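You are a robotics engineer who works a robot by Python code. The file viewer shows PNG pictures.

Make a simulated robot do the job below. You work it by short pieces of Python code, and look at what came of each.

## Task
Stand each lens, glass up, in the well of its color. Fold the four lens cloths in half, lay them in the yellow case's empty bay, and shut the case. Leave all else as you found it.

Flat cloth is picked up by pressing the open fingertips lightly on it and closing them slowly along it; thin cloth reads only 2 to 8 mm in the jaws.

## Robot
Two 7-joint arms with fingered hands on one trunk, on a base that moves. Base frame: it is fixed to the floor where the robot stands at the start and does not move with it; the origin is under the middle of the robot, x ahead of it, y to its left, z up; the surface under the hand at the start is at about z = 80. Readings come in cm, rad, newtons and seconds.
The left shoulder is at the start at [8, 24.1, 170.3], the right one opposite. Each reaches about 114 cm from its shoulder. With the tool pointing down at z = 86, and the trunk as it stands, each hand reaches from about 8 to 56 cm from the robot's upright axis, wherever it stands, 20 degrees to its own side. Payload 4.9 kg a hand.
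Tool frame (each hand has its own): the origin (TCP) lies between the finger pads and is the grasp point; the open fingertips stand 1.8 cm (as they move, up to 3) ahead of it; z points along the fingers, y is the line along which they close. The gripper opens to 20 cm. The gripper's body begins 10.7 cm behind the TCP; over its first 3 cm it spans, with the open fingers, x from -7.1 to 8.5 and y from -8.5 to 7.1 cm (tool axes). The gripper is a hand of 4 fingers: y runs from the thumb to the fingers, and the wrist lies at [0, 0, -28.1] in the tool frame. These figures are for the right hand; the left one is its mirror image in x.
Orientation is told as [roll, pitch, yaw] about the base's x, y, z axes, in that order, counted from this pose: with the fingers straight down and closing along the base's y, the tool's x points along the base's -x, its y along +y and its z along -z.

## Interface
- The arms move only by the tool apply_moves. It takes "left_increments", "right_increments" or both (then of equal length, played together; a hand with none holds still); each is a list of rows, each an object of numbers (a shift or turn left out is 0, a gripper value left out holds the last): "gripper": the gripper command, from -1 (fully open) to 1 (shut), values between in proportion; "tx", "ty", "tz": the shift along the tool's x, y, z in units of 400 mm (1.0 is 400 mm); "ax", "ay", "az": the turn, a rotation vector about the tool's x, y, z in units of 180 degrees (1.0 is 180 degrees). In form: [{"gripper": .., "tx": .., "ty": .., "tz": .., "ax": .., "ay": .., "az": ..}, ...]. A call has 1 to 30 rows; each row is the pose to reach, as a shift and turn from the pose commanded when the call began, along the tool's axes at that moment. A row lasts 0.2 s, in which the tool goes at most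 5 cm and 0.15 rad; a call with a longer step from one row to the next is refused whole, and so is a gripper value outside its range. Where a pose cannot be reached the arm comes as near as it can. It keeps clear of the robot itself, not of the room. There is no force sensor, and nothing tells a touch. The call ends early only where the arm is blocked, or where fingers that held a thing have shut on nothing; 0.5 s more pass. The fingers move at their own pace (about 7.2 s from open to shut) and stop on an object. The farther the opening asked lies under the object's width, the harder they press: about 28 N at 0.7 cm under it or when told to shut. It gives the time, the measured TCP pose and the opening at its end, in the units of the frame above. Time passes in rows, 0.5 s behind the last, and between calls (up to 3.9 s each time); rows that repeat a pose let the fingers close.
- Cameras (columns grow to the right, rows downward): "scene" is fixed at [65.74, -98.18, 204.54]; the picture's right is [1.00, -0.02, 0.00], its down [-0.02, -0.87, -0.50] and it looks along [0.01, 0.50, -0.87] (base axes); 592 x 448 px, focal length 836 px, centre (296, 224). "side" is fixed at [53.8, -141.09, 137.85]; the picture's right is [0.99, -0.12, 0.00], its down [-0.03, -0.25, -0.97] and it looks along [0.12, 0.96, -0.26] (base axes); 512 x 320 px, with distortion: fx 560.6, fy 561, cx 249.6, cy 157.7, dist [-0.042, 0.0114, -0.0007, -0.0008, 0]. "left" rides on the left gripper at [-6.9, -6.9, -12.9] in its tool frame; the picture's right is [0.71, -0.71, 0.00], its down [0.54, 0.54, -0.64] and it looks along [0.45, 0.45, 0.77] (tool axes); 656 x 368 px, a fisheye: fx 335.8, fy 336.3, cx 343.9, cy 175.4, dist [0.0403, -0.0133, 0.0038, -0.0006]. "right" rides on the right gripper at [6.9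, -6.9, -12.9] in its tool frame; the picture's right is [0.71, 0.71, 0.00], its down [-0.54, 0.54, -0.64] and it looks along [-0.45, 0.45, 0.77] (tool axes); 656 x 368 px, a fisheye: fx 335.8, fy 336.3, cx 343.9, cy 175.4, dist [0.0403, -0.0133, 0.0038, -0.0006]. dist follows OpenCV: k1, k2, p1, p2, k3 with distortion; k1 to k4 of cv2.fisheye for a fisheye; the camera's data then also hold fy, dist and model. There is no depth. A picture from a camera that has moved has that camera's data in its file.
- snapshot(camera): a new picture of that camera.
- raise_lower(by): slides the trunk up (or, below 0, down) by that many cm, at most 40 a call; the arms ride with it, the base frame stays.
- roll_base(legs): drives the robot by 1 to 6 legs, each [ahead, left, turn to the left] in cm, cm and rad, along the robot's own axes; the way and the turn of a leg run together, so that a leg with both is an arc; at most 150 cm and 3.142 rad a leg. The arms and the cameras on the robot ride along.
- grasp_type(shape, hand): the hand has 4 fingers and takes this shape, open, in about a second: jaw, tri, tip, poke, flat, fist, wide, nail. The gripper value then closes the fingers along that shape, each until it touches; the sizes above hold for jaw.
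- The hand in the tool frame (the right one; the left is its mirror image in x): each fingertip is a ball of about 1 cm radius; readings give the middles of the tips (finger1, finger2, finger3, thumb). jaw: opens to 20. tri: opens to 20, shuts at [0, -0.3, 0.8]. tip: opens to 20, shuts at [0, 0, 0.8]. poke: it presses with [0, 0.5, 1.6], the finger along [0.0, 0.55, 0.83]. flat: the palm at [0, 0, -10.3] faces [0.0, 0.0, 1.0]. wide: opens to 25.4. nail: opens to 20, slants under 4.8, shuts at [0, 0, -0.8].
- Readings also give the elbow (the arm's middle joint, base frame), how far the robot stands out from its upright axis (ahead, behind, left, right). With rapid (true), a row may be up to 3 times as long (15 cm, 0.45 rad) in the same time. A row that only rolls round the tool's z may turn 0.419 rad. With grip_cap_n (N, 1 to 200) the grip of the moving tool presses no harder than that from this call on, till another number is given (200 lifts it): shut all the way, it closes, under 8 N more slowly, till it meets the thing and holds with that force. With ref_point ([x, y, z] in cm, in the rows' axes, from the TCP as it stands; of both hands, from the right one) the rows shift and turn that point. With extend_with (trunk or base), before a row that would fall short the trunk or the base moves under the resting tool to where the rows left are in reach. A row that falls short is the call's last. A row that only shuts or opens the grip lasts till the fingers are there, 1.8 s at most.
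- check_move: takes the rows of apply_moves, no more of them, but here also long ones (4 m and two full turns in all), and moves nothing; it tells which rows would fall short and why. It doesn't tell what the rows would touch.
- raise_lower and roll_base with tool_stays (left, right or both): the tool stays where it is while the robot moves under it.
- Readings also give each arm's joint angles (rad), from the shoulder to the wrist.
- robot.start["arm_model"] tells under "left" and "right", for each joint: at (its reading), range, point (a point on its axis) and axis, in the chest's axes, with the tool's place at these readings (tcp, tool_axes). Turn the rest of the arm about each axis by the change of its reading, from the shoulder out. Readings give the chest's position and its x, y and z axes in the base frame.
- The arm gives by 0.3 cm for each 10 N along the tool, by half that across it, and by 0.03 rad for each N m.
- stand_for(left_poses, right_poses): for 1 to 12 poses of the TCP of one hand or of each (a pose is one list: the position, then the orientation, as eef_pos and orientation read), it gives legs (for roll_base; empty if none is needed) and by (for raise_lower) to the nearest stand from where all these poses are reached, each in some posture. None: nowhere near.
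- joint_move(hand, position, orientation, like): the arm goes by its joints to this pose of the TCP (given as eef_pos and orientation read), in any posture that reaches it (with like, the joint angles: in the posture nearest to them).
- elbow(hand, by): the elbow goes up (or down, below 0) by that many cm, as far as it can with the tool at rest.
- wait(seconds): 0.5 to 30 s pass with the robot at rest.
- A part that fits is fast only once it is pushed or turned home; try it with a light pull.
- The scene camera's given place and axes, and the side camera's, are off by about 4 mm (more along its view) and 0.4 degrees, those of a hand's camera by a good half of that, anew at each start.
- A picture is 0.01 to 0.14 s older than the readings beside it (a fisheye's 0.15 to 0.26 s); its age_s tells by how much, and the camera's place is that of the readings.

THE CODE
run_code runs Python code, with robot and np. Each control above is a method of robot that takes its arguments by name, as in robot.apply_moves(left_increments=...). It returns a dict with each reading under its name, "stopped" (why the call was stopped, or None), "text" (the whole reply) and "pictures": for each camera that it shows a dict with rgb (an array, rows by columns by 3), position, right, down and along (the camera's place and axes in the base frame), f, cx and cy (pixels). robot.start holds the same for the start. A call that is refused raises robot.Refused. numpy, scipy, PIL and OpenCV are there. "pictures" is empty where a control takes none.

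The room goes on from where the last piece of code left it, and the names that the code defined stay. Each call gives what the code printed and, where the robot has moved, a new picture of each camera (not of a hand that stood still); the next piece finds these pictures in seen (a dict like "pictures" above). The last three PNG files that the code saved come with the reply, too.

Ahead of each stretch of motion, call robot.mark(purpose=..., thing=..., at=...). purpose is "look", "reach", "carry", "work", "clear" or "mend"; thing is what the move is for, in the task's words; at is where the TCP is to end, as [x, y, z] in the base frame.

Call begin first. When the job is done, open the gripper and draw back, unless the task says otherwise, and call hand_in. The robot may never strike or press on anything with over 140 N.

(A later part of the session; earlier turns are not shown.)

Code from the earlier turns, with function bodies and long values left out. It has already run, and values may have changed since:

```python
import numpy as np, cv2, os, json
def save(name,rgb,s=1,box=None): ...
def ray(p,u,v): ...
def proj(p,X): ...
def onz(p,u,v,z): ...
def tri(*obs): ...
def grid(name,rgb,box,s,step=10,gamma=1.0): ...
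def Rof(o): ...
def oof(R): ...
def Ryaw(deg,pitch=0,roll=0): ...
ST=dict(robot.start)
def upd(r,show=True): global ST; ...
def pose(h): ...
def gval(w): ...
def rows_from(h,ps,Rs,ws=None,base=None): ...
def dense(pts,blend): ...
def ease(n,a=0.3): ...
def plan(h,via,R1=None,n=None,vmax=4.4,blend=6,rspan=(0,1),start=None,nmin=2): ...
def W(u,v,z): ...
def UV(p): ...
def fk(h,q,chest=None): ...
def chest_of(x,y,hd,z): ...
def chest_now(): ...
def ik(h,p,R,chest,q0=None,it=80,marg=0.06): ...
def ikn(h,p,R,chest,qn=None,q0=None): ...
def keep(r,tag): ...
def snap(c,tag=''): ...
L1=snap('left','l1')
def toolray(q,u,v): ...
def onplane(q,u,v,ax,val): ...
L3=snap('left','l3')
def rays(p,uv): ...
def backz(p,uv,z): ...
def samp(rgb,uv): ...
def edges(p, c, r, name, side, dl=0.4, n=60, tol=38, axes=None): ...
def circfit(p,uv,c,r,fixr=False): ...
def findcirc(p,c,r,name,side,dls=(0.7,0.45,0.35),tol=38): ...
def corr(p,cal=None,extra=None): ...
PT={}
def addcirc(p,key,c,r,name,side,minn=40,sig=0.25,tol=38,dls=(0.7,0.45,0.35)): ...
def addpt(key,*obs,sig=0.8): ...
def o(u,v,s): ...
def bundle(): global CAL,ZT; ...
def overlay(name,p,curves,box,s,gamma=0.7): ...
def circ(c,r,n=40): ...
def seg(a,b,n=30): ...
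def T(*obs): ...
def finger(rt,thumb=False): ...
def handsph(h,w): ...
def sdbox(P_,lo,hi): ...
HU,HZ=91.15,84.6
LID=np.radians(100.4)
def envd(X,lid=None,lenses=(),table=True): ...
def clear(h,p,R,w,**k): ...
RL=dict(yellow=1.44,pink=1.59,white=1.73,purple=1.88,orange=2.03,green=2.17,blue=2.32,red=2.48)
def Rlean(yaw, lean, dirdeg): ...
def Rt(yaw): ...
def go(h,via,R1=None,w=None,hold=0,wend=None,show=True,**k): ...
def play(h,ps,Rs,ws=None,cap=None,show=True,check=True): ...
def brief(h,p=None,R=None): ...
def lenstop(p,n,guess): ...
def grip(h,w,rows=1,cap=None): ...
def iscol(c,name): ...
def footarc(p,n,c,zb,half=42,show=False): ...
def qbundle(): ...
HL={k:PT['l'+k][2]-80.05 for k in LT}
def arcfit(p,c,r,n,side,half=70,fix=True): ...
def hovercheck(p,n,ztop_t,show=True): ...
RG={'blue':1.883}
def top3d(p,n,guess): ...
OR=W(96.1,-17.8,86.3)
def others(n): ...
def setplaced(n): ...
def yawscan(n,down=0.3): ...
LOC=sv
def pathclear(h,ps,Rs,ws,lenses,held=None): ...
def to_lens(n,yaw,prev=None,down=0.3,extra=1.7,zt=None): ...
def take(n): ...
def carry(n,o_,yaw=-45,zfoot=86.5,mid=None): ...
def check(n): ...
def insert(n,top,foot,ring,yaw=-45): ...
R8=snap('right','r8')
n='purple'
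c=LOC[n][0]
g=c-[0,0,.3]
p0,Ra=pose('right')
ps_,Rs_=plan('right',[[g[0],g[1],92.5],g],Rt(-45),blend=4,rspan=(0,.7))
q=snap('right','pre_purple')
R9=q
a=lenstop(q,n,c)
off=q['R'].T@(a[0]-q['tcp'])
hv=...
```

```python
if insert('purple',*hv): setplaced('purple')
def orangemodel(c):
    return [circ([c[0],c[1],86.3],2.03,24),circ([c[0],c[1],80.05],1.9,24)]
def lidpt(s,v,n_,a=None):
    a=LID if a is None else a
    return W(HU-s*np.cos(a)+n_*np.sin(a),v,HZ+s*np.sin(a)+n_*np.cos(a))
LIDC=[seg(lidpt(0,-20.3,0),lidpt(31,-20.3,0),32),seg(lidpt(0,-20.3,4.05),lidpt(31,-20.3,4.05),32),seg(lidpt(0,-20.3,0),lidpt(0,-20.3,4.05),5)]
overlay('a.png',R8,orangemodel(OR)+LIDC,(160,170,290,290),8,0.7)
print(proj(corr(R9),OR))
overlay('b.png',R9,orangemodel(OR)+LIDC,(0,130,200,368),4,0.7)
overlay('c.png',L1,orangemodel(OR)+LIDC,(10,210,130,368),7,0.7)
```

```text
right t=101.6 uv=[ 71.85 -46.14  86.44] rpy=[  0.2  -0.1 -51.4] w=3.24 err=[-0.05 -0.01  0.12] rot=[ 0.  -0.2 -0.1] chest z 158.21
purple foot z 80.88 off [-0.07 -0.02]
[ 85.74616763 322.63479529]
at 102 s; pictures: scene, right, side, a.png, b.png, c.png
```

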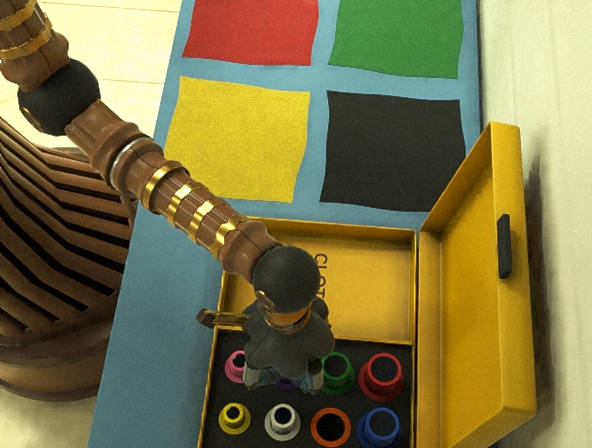

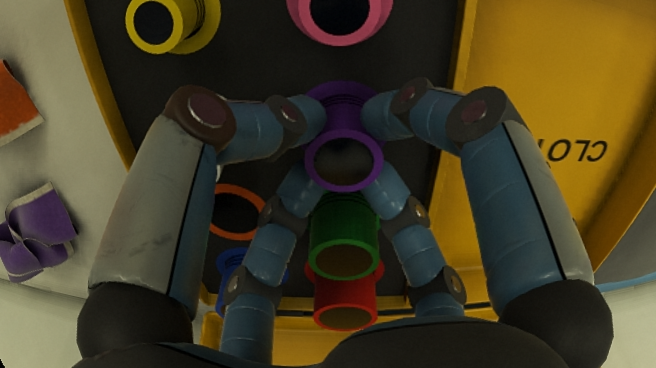

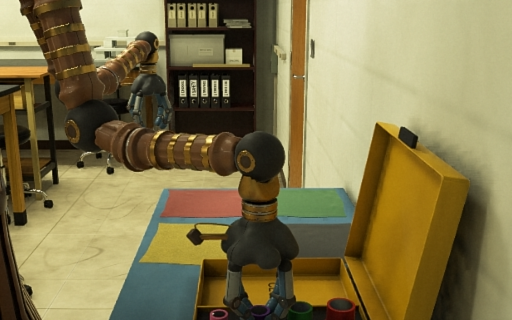

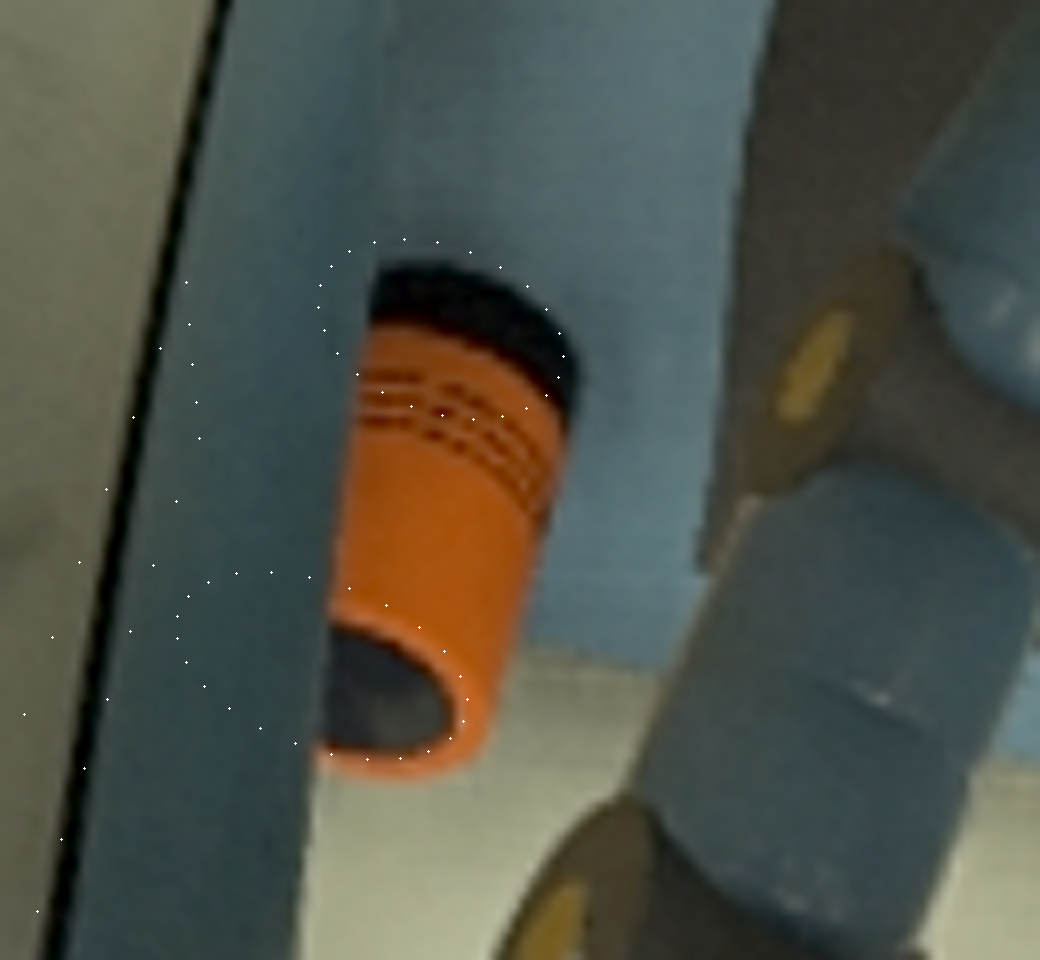

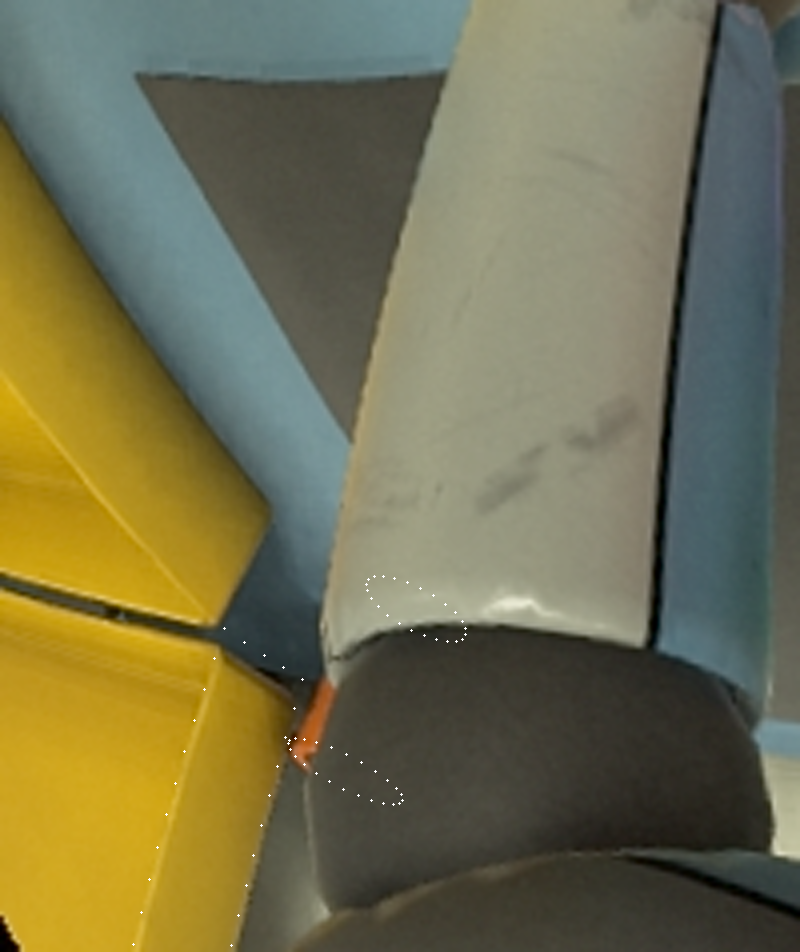

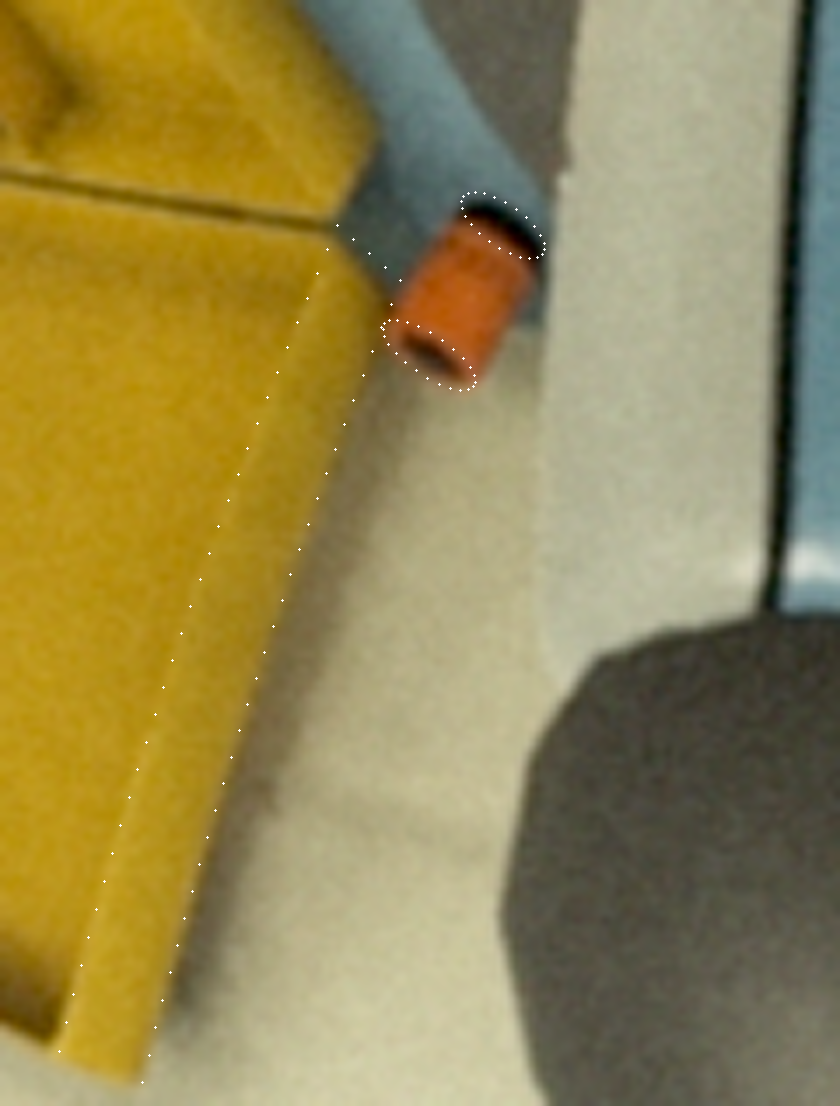

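```python
g=W(96.75,-17.6,86.3)
a=findcirc(corr(R8),g,1.6,'orange',1,dls=(.6,.45,.4)); print(None if a is None else (UV(a[0]),a[1],len(a[2])))
b=footarc(R8,'orange',g,81.6,half=35); print(UV(b[0]),b[1:])
print(T((R8,*o(160*8+372,170*8+689,8)),(L1,71,260),(L3,72.5,289)))
OR=W(96.7,-17.62,86.28); LOC['orange']=(OR.copy(),RL['orange'])
overlay('a.png',R8,orangemodel(OR),(180,190,250,280),10,0.7)
def handsph(h,w):
    sx=1 if h=='right' else -1; S=[]
    for d,th in(((1,0),0),((0,1),0),((-1,0),0),((0,-1),1)):
        c=finger(round(w/2+1,1),bool(th))
        for i in range(3):
            for t in np.linspace(0,1,8 if i==0 else 6)[1:]:
                r_,z=c[i]*(1-t)+c[i+1]*t; S.append([d[0]*r_,d[1]*r_,z,[1.17,1.1,1.0][i]])
        S.append([d[0]*4.9,d[1]*4.9,-12.4,2.3])
    S+=[[0,0,-14.5,4.8],[sx*7.4,-7.4,-13.7,2.1],[sx*5.7,-5.7,-14.5,1.5],[0,0,-19.5,3.6],[0,0,-23.5,4.6],[0,0,-28.1,5]]
    return np.array(S)
from scipy.optimize import minimize
def gpose(lean,dr,fy,dz,off=(0,0)):
    R=Rlean(dr+fy,lean,dr); ctr=OR+W(off[0],off[1],-dz); return ctr-R[:,2]*.8,R
def contacts(p,R):
    out=[]
    for d in([1,0,0],[0,1,0],[-1,0,0],[0,-1,0]):
        for rt in np.arange(6,1,-.02):
            x=p+R@(np.array(d)*rt+[0,0,.8])
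            if np.linalg.norm((x-OR)[:2])<RL['orange']+.85: break
        out.append((round(rt,2),round(x[2],2)))
    return out
res=[]
for lean in(20,25,30,35,40,45,50,55):
  best=None
  for dr in range(80,150,7):
    for fy in range(0,90,8):
        p,R=gpose(lean,dr,fy,0); cs=contacts(p,R); dz=max(c[1] for c in cs)-OR[2]+0.45
        p,R=gpose(lean,dr,fy,dz); w=2*(max(c[0] for c in cs)+.55-1)
        S=handsph('right',w)[:-5] ; S=S; X=S[:,:3]@R.T+p
        c_={n:round(float((d-S[:,3]).min()),2) for n,d in envd(X).items()}
        m=min(c_['lid'],c_['case'],c_['wall']+.3,c_['table']+.1)
        res.append((m,lean,dr,fy,round(dz,2),round(w,2),c_))
res.sort(key=lambda x:-x[0])
for lean in(20,25,30,35,40,45,50,55):
    for x in [x for x in res if x[1]==lean][:3]: print(x)
```

```text
(array([ 96.42232791, -17.46058888,  86.3       ]), np.float64(1.5666326211069528), 33)
[ 96.37508234 -17.50828608  81.6       ] (31, np.float64(0.02004605674568997))
(array([ 95.36, -16.99,  86.7 ]), [0.13, 0.07, 0.11])
(-0.54, 20, 108, 8, np.float64(1.49), np.float64(5.22), {'wall': -0.84, 'table': 2.52, 'case': 1.23, 'lid': -0.23})
(-0.54, 20, 115, 0, np.float64(1.5), np.float64(5.22), {'wall': -0.66, 'table': 2.5, 'case': 1.04, 'lid': -0.54})
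(-0.71, 20, 101, 16, np.float64(1.45), np.float64(5.18), {'wall': -1.01, 'table': 2.6, 'case': 1.45, 'lid': -0.26})
(-0.42, 25, 115, 0, np.float64(1.79), np.float64(5.42), {'wall': -0.52, 'table': 1.88, 'case': 0.8, 'lid': -0.42})
(-0.47000000000000003, 25, 108, 8, np.float64(1.77), np.float64(5.42), {'wall': -0.77, 'table': 1.91, 'case': 1.03, 'lid': -0.09})
(-0.62, 25, 122, 88, np.float64(1.78), np.float64(5.42), {'wall': 0.27, 'table': 1.89, 'case': 0.58, 'lid': -0.62})
(-0.29, 30, 115, 0, np.float64(2.11), np.float64(5.74), {'wall': -0.44, 'table': 1.17, 'case': 0.51, 'lid': -0.29})
(-0.39999999999999997, 30, 108, 8, np.float64(2.08), np.float64(5.7), {'wall': -0.7, 'table': 1.27, 'case': 0.84, 'lid': 0.06})
(-0.45, 30, 94, 32, np.float64(1.8), np.float64(5.46), {'wall': -0.63, 'table': 1.86, 'case': 1.8, 'lid': -0.45})
(-0.17, 35, 115, 0, np.float64(2.46), np.float64(6.1), {'wall': -0.31, 'table': 0.48, 'case': 0.33, 'lid': -0.17})
(-0.32, 35, 101, 24, np.float64(2.22), np.float64(5.86), {'wall': -0.45, 'table': 0.97, 'case': 1.26, 'lid': -0.32})
(-0.36000000000000004, 35, 94, 32, np.float64(2.05), np.float64(5.66), {'wall': -0.66, 'table': 1.33, 'case': 1.72, 'lid': -0.21})
(-0.28, 40, 115, 0, np.float64(2.85), np.float64(6.58), {'wall': -0.29, 'table': -0.38, 'case': 0.2, 'lid': -0.11})
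(-0.29, 40, 101, 24, np.float64(2.53), np.float64(6.18), {'wall': -0.51, 'table': 0.29, 'case': 1.06, 'lid': -0.29})
(-0.35, 40, 87, 48, np.float64(2.01), np.float64(5.62), {'wall': -0.17, 'table': 1.4, 'case': 2.49, 'lid': -0.35})
(-0.23, 45, 87, 48, np.float64(2.23), np.float64(5.86), {'wall': -0.22, 'table': 0.95, 'case': 2.48, 'lid': -0.23})
(-0.33999999999999997, 45, 101, 24, np.float64(2.88), np.float64(6.62), {'wall': -0.57, 'table': -0.44, 'case': 0.86, 'lid': -0.28})
(-0.35, 45, 94, 40, np.float64(2.3), np.float64(5.94), {'wall': -0.06, 'table': 0.76, 'case': 2.1, 'lid': -0.35})
(-0.09, 50, 87, 48, np.float64(2.44), np.float64(6.1), {'wall': -0.28, 'table': 0.51, 'case': 2.47, 'lid': -0.09})
(-0.23, 50, 94, 40, np.float64(2.53), np.float64(6.18), {'wall': -0.1, 'table': 0.25, 'case': 2.06, 'lid': -0.23})
(-0.41, 50, 94, 48, np.float64(2.44), np.float64(6.1), {'wall': -0.14, 'table': 0.51, 'case': 2.6, 'lid': -0.41})
(-0.10000000000000003, 55, 87, 48, np.float64(2.65), np.float64(6.34), {'wall': -0.4, 'table': 0.02, 'case': 2.44, 'lid': 0.04})
(-0.3, 55, 94, 48, np.float64(2.65), np.float64(6.34), {'wall': -0.19, 'table': 0.02, 'case': 2.53, 'lid': -0.3})
(-0.30999999999999994, 55, 94, 40, np.float64(2.76), np.float64(6.46), {'wall': -0.15, 'table': -0.41, 'case': 2.02, 'lid': -0.09})
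at 102 s; pictures: a.png
```

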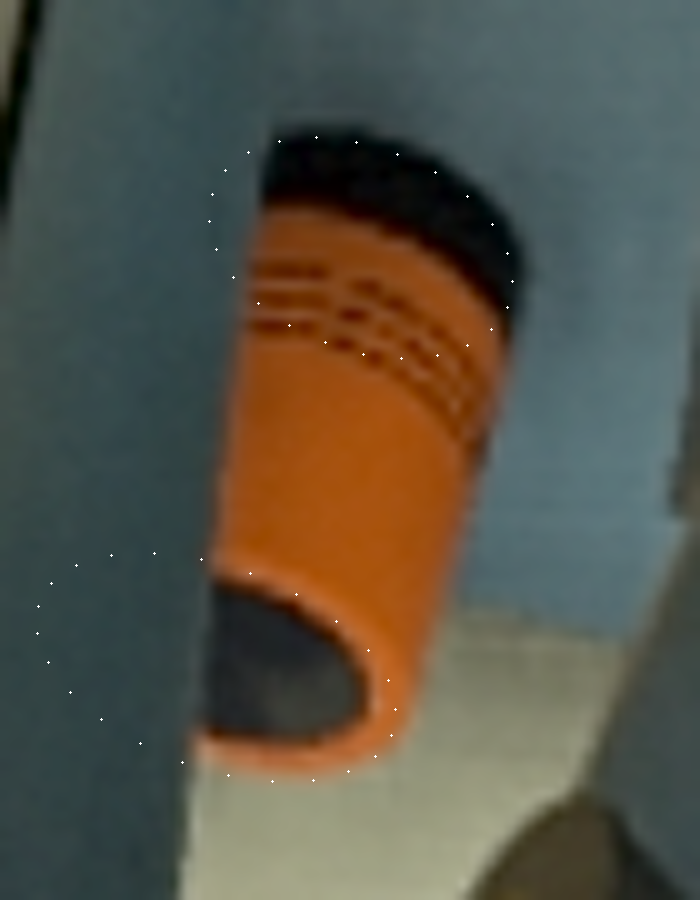

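```python
OR=W(96.4,-17.5,86.28); LOC['orange']=(OR.copy(),RL['orange']); UWALL=104.0
def cangles(p,R):
    out=[]
    for d in([1,0,0],[0,1,0],[-1,0,0],[0,-1,0]):
        for rt in np.arange(6,1,-.02):
            x=p+R@(np.array(d)*rt+[0,0,.8])
            if np.linalg.norm((x-OR)[:2])<RL['orange']+.8: break
        u=UV(x-OR); out.append((round(rt,2),round(np.degrees(np.arctan2(u[1],u[0]))),round(x[2],2)))
    return out
def gp2(lean,dr,yw,ou,ov,dz):
    R=Rlean(yw,lean,dr); return OR+W(ou,ov,-dz)-R[:,2]*.8,R
rng=np.random.default_rng(0)
for lean in(35,40,45,50):
    def score(x,det=False):
        dr,yw,ou,ov,w=x; p,R=gp2(lean,dr,yw,ou,ov,0); cs=cangles(p,R); dz=max(c[2] for c in cs)-OR[2]+.5
        p,R=gp2(lean,dr,yw,ou,ov,dz); c_=clear('right',p,R,w,lenses={'o':LOC['orange']})
        an=np.sort([c[1] for c in cs]); gap=max(np.diff(np.r_[an,an[0]+360]))
        if det: return dz,c_,cangles(p,R),gap
        return min(c_['lid'],c_['wall']-.4,c_['case'],c_['table']-.1,c_['o']+.1)-.03*max(0,gap-135)
    x=np.array([90,-45,0,.5,6.4]); s=score(x)
    for i in range(350):
        y_=x+rng.normal(size=5)*[3,3,.12,.12,.2]*(1 if i<200 else .4); s2=score(y_)
        if s2>s: x,s=y_,s2
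    print(lean,round(s,2),x.round(2),score(x,True))
```

```text
35 0.33 [ 82.81 -46.26  -0.22   0.9    6.64] (np.float64(2.030000000000001), {'wall': 0.74, 'table': 1.29, 'case': 2.04, 'lid': 0.33, 'o': 0.27}, [(np.float64(2.16), 128, np.float64(83.47)), (np.float64(2.58), 56, np.float64(83.1)), (np.float64(3.78), -30, np.float64(85.62)), (np.float64(3.44), -159, np.float64(85.78))], np.int64(129))
40 0.4 [ 8.832e+01 -4.566e+01 -4.000e-02  8.900e-01  6.580e+00] (np.float64(2.1799999999999926), {'wall': 0.82, 'table': 1.06, 'case': 2.15, 'lid': 0.4, 'o': 0.31}, [(np.float64(2.42), 128, np.float64(83.02)), (np.float64(2.52), 52, np.float64(82.93)), (np.float64(3.72), -24, np.float64(85.76)), (np.float64(3.64), -158, np.float64(85.78))], np.int64(134))
45 0.37 [ 9.010e+01 -4.601e+01  3.000e-02  6.500e-01  6.340e+00] (np.float64(2.3499999999999943), {'wall': 0.84, 'table': 0.74, 'case': 2.17, 'lid': 0.39, 'o': 0.27}, [(np.float64(2.8), 133, np.float64(82.5)), (np.float64(2.74), 45, np.float64(82.59)), (np.float64(3.64), -25, np.float64(85.78)), (np.float64(3.64), -156, np.float64(85.71))], np.int64(131))
50 0.36 [ 90.  -45.    0.    0.5   6.4] (np.float64(2.469999999999999), {'wall': 0.96, 'table': 0.48, 'case': 2.24, 'lid': 0.39, 'o': 0.26}, [(np.float64(3.0), 139, np.float64(82.18)), (np.float64(3.0), 41, np.float64(82.18)), (np.float64(3.64), -24, np.float64(85.78)), (np.float64(3.64), -156, np.float64(85.78))], np.int64(132))
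at 102 s; pictures: none, as the robot has not moved
```

```python
GP,GR=gp2(40,88.3,-45.7,-.04,.89,2.18)
p0,Ra=pose('right')
robot.mark(purpose='clear',thing='purple lens',at=[float(x) for x in p0+[0,0,6]])
upd(robot.apply_moves(right_increments=[dict(gripper=gval(2*RL['purple']+.9))]),False)
q=snap('right','rel_purple'); print(UV(top3d(q,'purple',LOC['purple'][0])-LOC['purple'][0]).round(2))
p0,Ra=pose('right')
pre=GP+W(-1.5,2.0,5+9)
ps_,Rs_=plan('right',[[p0[0],p0[1],95],W(82,-16,98),pre],GR,blend=[4,10],rspan=(.15,.9))
ws_=[4.7 if p[2]<90 else 6.6 for p in ps_]
print(len(ps_),pathclear('right',ps_[1:],Rs_[1:],ws_[1:],others('purple')),clear('right',pre-[0,0,9],GR,6.6,lenses=LOC))
robot.mark(purpose='reach',thing='orange lens',at=[float(x) for x in GP])
play('right',ps_,Rs_,ws_)
r=upd(robot.raise_lower(by=-9))
R10=snap('right','or1')
overlay('a.png',R10,orangemodel(OR)+LIDC,(100,0,560,368),3,0.7)
```

```text
[ 0.05  0.17 -0.17]
15 (1.43, 'lid', 10) {'wall': 2.32, 'table': 6.06, 'case': 6.46, 'lid': 2.45, 'green': 29.0, 'pink': 37.56, 'yellow': 43.89, 'red': 26.53, 'white': 39.78, 'purple': 32.79, 'blue': 34.56, 'orange': 2.46}
right t=106.6 uv=[ 94.73 -13.96  98.76] rpy=[-31.1 -26.6 -44.4] w=6.72 err=[-0.14  0.14  0.05] rot=[-0.  -0.   0.1] chest z 158.21
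t 108.3 stopped None
  left [42.8, 59.48, 89.0] [ 1.000e-01 -2.000e-01 -1.203e+02] w 7.83 q [-0.648, 0.281, 1.297, 1.864, -0.284, -1.927, -1.628] elb [23.1, 24.2, 106.6]
  right [92.63, -24.24, 89.8] [-31.  -26.6 -44.4] w 6.72 q [0.152, 0.602, 0.002, 0.993, -0.672, -1.803, -0.548] elb [54.1, -15.0, 114.8]
  base [9.82, -1.13, 0.356] chest [10.61, -0.9, 149.24]
at 108 s; pictures: scene, right, left, side, a.png
```

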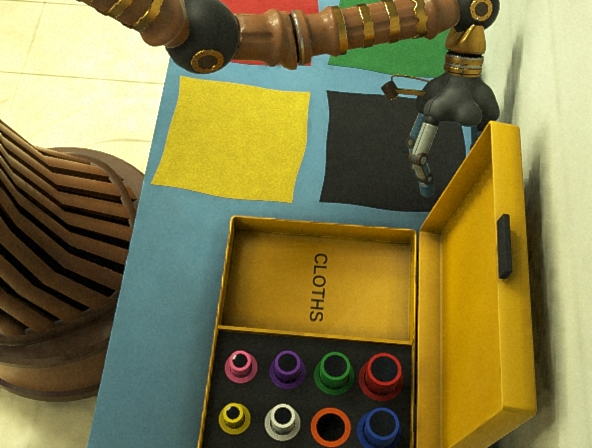

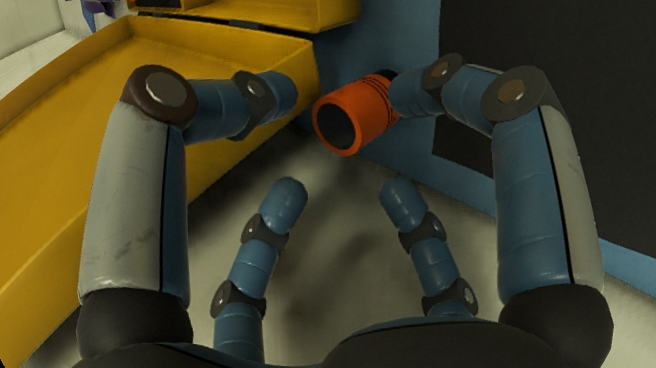

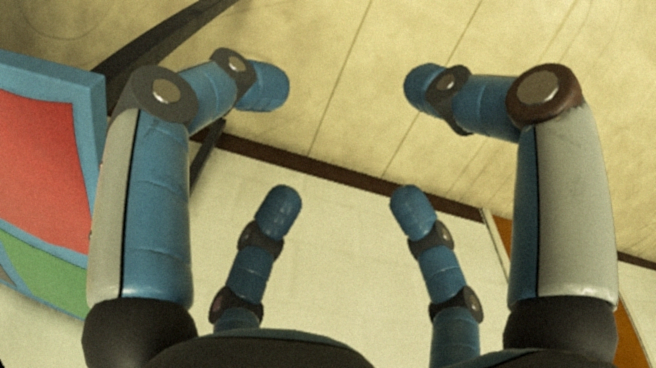

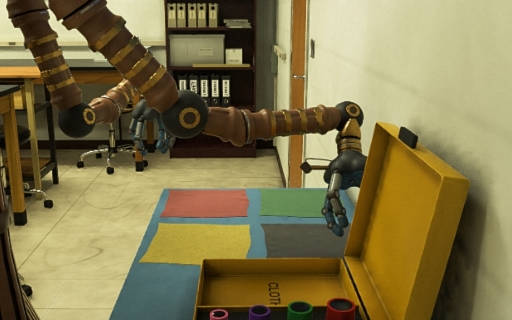

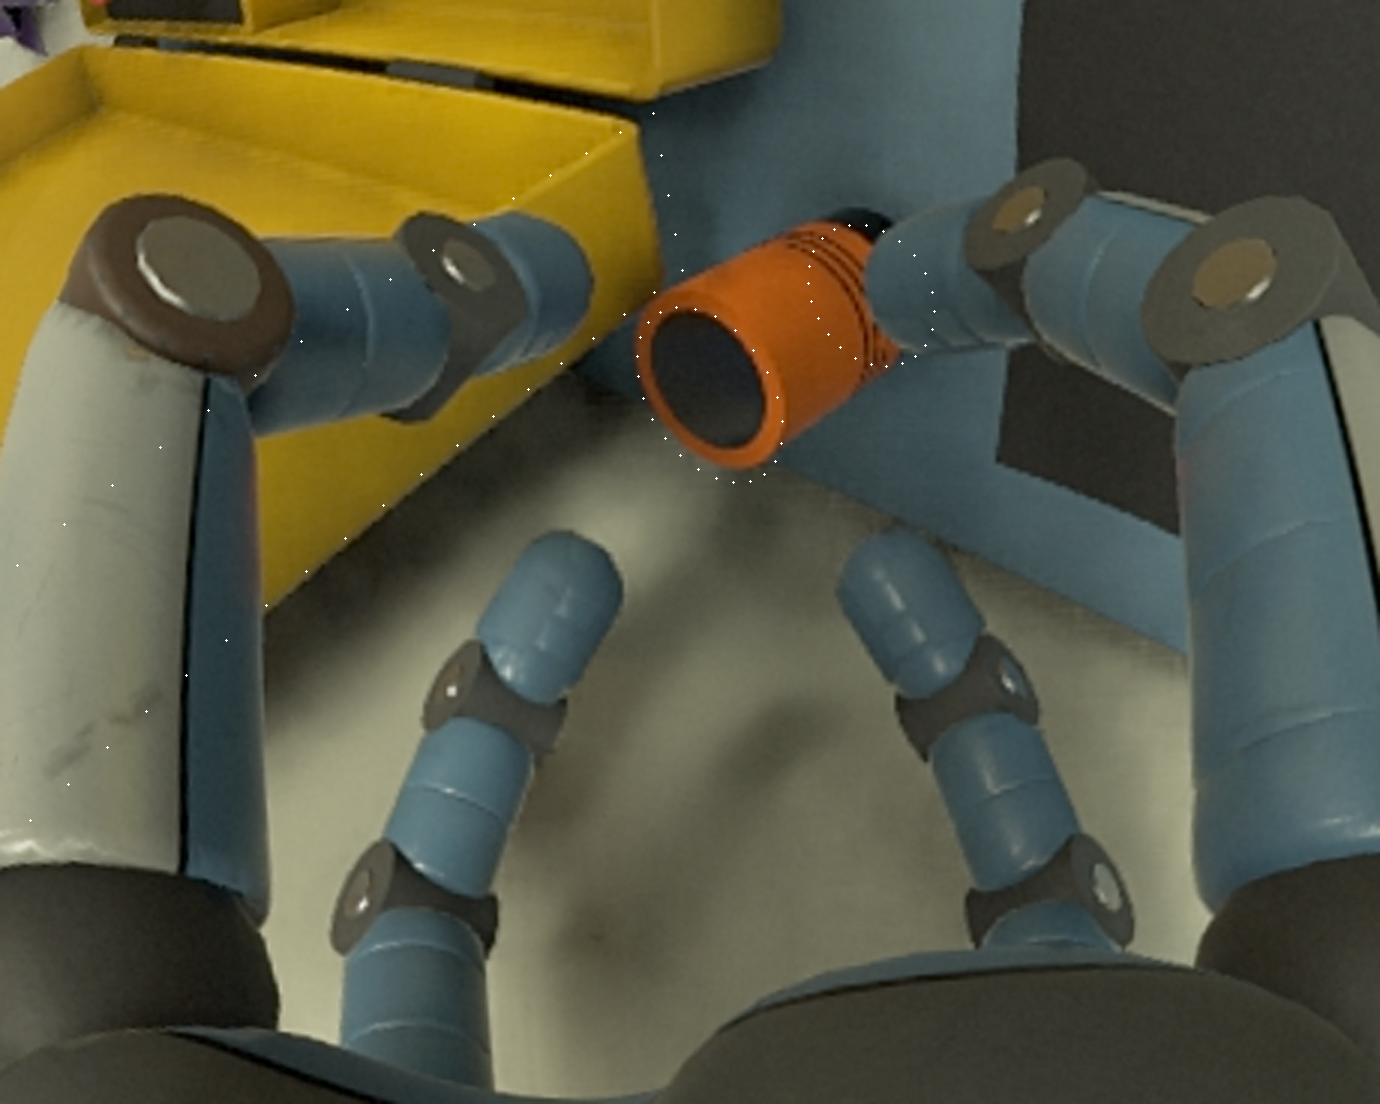

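```python
RG['orange']=1.598
a=lenstop(R10,'orange',OR); print(UV(a[0]),a[1],len(a[2]),a[3])
t=top3d(R10,'orange',OR); print(UV(t))
b=footarc(R10,'orange',t,81.65,half=25); print(None if b is None else (UV(b[0]),b[1:]))
a8=findcirc(corr(R8),OR,1.6,'orange',1,dls=(.45,.4))
print(T((R10,*proj(corr(R10),a[0])),(R8,*proj(corr(R8),a8[0]))))
# lid corner points
def px(u,v): return (u+.5)/3-.5+100,(v+.5)/3-.5
print('lid rim corner',T((R10,*px(640,124)),(R9,219/4,130+645/4)),'back corner',T((R10,*px(662,280)),(R9,293/4,130+699/4)))
for uv in[(600,350),(500,425),(400,499),(270,611)]:
    o_,d_=ray(corr(R10),*px(*uv)); U0=UV(o_);Ud=UV(d_)
    en=np.array([np.sin(LID),np.cos(LID)]); k=(4.05-(U0[[0,2]]-[HU,HZ])@en)/(Ud[[0,2]]@en); print((U0+k*Ud).round(2))
print('table back edge',UV(onz(corr(R10),*px(1150,635),80.05)),UV(onz(corr(R10),*px(600,383),80.05)))
```

```text
[ 96.00733215 -17.51026591  86.28      ] 1.59906109298248 60 0.009334781953334353
[ 96.00016459 -17.50222904  86.28898553]
None
(array([ 95.86, -17.36,  86.57]), [0.08, 0.08])
lid rim corner (array([ 91.21, -20.1 ,  85.21]), [0.01, 0.01]) back corner (array([ 95.03, -20.14,  84.71]), [0.01, 0.01])
[ 95.72 -19.83  87.06]
[ 96.24 -19.94  89.88]
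[ 96.7  -20.13  92.41]
[ 97.31 -20.09  95.7 ]
table back edge [102.67418787  -8.26073319  80.05      ] [102.84905443 -27.93237599  80.05      ]
at 108 s; pictures: none, as the robot has not moved
```

```python
import inspect
OR=W(95.96,-17.46,86.33); LOC['orange']=(OR.copy(),RL['orange']); HL['orange']=6.27
def envd(X,lid=None,lenses=(),table=True):
    U=UV(X); D={}
    D['wall']=UWALL-U[:,0]
    if table: D['table']=U[:,2]-80.05
    D['case']=np.min([sdbox(U,[60.3,-60.1,80],[60.9,-20.2,84.55]),sdbox(U,[90.3,-60.1,80],[90.9,-20.2,84.55]),sdbox(U,[60.3,-60.1,80],[90.9,-59.5,84.55]),sdbox(U,[60.3,-20.9,80],[90.9,-20.2,84.55]),sdbox(U,[60.3,-40.6,80],[90.9,-40.0,84.55]),sdbox(U,[60.3,-60,80],[90.9,-40.4,83.45])],0)
    a=LID if lid is None else lid
    es=np.array([-np.cos(a),np.sin(a)]); en=np.array([np.sin(a),np.cos(a)]); d=U[:,[0,2]]-[HU,HZ]
    Lc=np.stack([d@es,U[:,1],d@en],1)
    D['lid']=np.min([sdbox(Lc,[.5,-60.1,3.4],[31,-20.07,4.0]),sdbox(Lc,[.5,-60.1,-.1],[1.1,-20.07,4]),sdbox(Lc,[30.4,-60.1,-.1],[31,-20.07,4]),sdbox(Lc,[.5,-60.1,-.1],[31,-59.4,4]),sdbox(Lc,[.5,-20.75,-.1],[31,-20.07,4]),sdbox(Lc,[31,-44.8,0],[33.6,-35.8,1.1])],0)
    for n,(c,r_) in dict(lenses).items():
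        q=np.stack([np.linalg.norm(X[:,:2]-c[:2],axis=1)-r_,X[:,2]-c[2]],1)
        D[n]=np.linalg.norm(np.maximum(q,0),axis=1)+np.minimum(q.max(1),0)
    return D
for lean in(36,40,44):
    x=np.array([88,-45,0,1.0,6.7]); s=score(x)
    for i in range(400):
        y_=x+rng.normal(size=5)*[3,3,.12,.12,0]*(1 if i<200 else .4); s2=score(y_)
        if s2>s: x,s=y_,s2
    print(lean,round(s,2),x.round(2),score(x,True))
print(ST['right_fingertips'])
```

```text
36 0.38 [100.96 -52.69   0.36   1.07   6.7 ] (np.float64(2.480000000000004), {'wall': 0.78, 'table': 0.48, 'case': 1.4, 'lid': 0.38, 'o': 0.31}, [(np.float64(2.46), 112, np.float64(82.55)), (np.float64(1.92), 47, np.float64(83.35)), (np.float64(3.76), -27, np.float64(85.83)), (np.float64(3.74), -162, np.float64(84.83))], np.int64(135))
40 0.38 [ 85.01 -48.39  -0.1    0.95   6.7 ] (np.float64(2.200000000000003), {'wall': 0.89, 'table': 1.03, 'case': 1.82, 'lid': 0.38, 'o': 0.28}, [(np.float64(2.28), 126, np.float64(83.12)), (np.float64(2.54), 51, np.float64(82.94)), (np.float64(3.84), -28, np.float64(85.83)), (np.float64(3.54), -163, np.float64(85.78))], np.int64(135))
44 0.4 [ 8.595e+01 -4.915e+01 -5.000e-02  8.000e-01  6.700e+00] (np.float64(2.3700000000000045), {'wall': 0.81, 'table': 0.75, 'case': 1.8, 'lid': 0.4, 'o': 0.3}, [(np.float64(2.54), 128, np.float64(82.71)), (np.float64(2.7), 46, np.float64(82.64)), (np.float64(3.8), -28, np.float64(85.83)), (np.float64(3.56), -163, np.float64(85.71))], np.int64(135))
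[[4.28, -0.05, 0.72], [0.03, 4.15, 0.81], [-4.38, 0.02, 0.8], [-0.01, -4.32, 0.82]]
at 108 s; pictures: none, as the robot has not moved
```

```python
GP,GR=gp2(41,85.3,-48.6,-.09,.92,2.25)
ps_,Rs_=plan('right',[GP+W(0,.15,3.6),GP],GR,blend=1.5,rspan=(0,.45),n=11)
print([min(clear('right',p,R,6.7,lenses=LOC).items(),key=lambda x:x[1]) for p,R in zip(ps_,Rs_)])
robot.mark(purpose='reach',thing='orange lens',at=[float(x) for x in GP])
play('right',ps_,Rs_)
R11=snap('right','or2'); print(UV(top3d(R11,'orange',OR)).round(2),ST['right_fingertips'])
save('a.png',R11['rgb'],4,(200,20,480,270))
```

```text
[('lid', 2.25), ('lid', 1.92), ('lid', 1.5), ('lid', 1.1), ('lid', 0.81), ('lid', 0.6), ('lid', 0.53), ('lid', 0.5), ('orange', 0.24), ('orange', 0.19), ('orange', 0.2)]
right t=111.6 uv=[ 95.93 -16.09  84.57] rpy=[-32.2 -26.8 -46.9] w=6.72 err=[ 0.01 -0.07 -0.11] rot=[0.1 0.3 0. ] chest z 149.23
[ 96.02 -17.47  86.34] [[4.28, -0.05, 0.72], [0.03, 4.15, 0.81], [-4.38, 0.02, 0.8], [-0.01, -4.32, 0.82]]
at 112 s; pictures: scene, right, side, a.png
```

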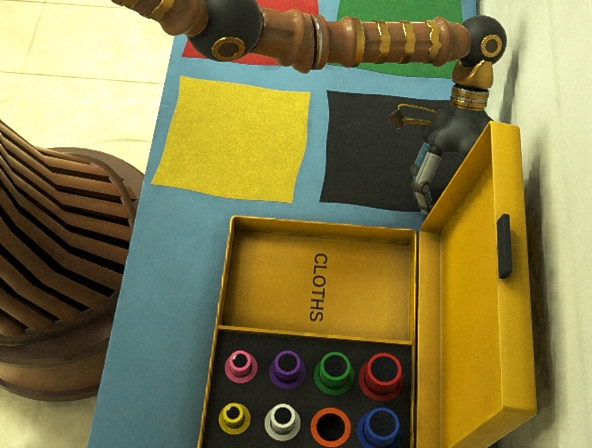

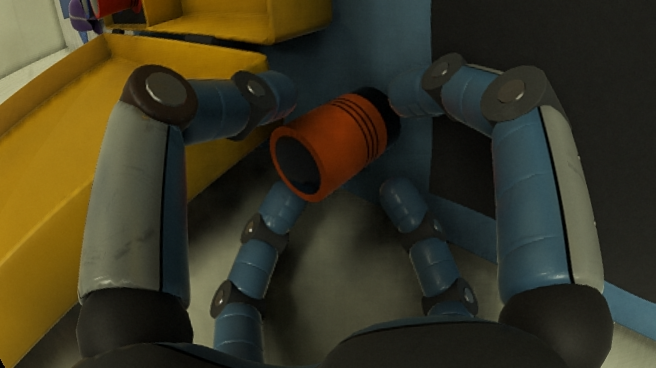

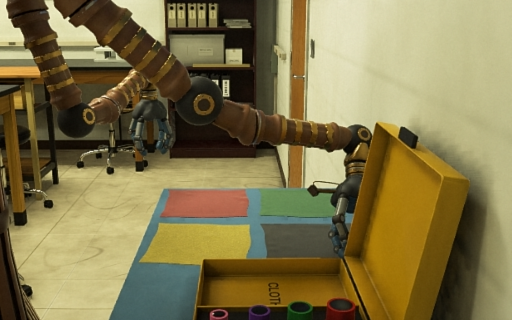

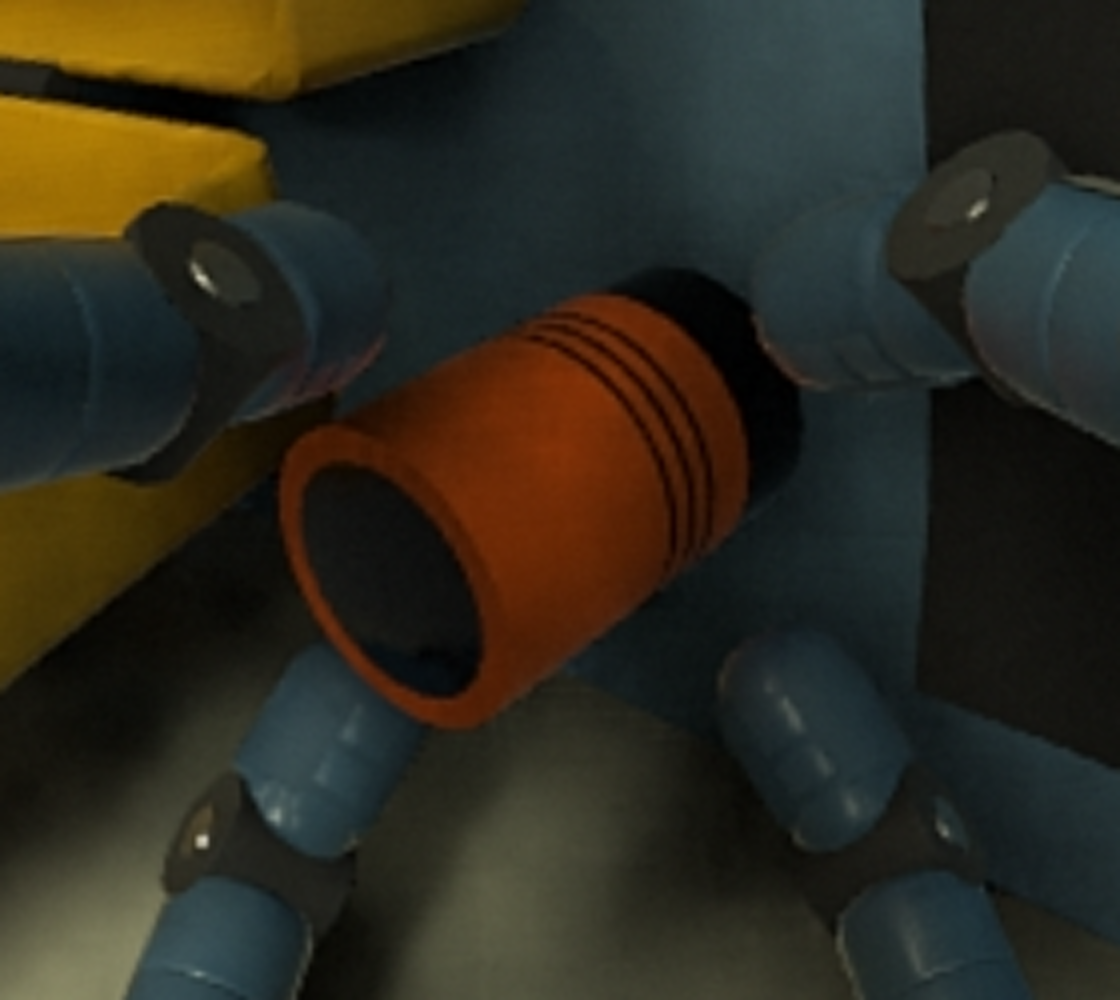

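```python
grip('right',0,2,cap=7)
R12=snap('right','or3')
save('a.png',R12['rgb'],4,(200,20,480,270))
```

```text
right t=114.1 uv=[ 95.95 -16.02  84.62] rpy=[-32.  -26.7 -46.9] w=4.62 chest z 149.24
[[1.82, 0.08, 0.55], [0.01, 2.04, 0.77], [-3.85, 0.08, 0.8], [0.04, -3.55, 0.68]] None
at 114 s; pictures: scene, right, side, a.png
```

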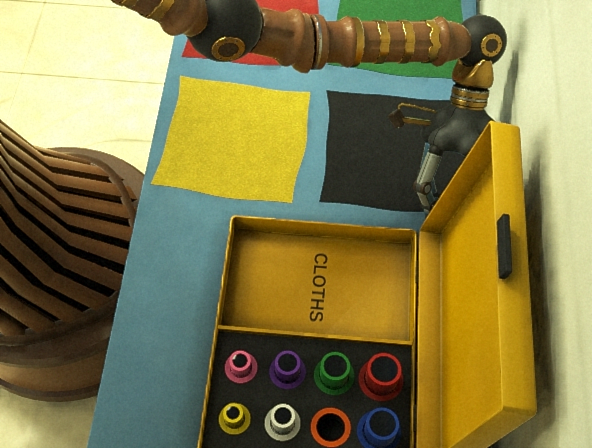

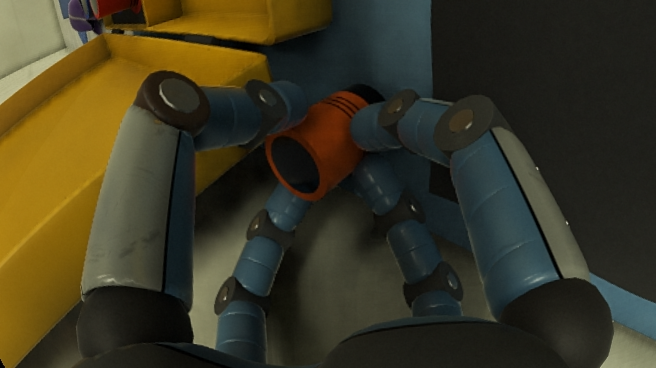

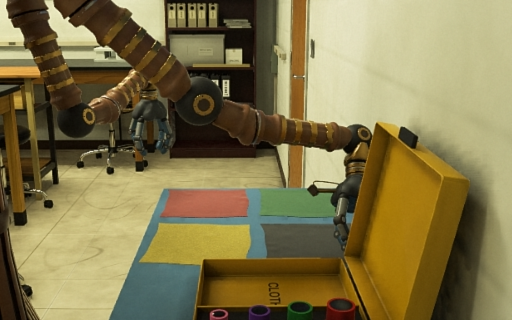

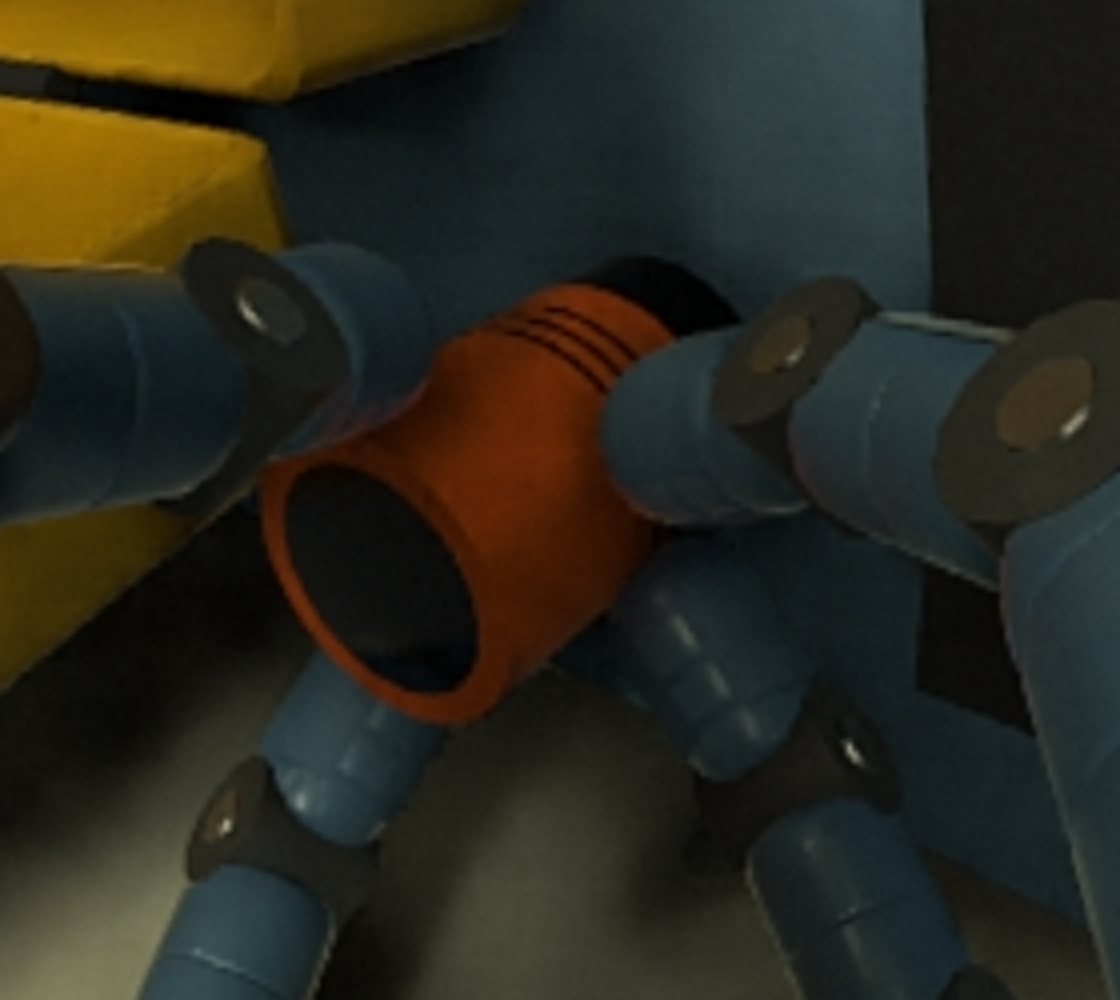

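```python
p0,Ra=pose('right'); d=W(72.2,-15.2,0)-np.array([OR[0],OR[1],0])
robot.mark(purpose='carry',thing='orange lens',at=[float(x) for x in p0+d])
go('right',[p0+W(-.3,2.6,1.8),p0+d+[0,0,1.8],p0+d+[0,0,.9]],blend=[2.5,2],vmax=3.2)
R13=snap('right','or4'); print(ST['right_fingertips'])
save('a.png',R13['rgb'],4,(200,20,480,270))
```

```text
right t=117.5 uv=[ 72.13 -13.81  85.46] rpy=[-32.1 -26.8 -46.9] w=4.59 err=[-0.06 -0.05 -0.06] rot=[-0.2 -0.  -0.1] chest z 149.19
[[1.74, -0.04, 0.6], [0.06, 1.73, 0.57], [-3.57, 0.12, 0.77], [0.04, -3.55, 0.68]]
at 118 s; pictures: scene, right, side, a.png
```

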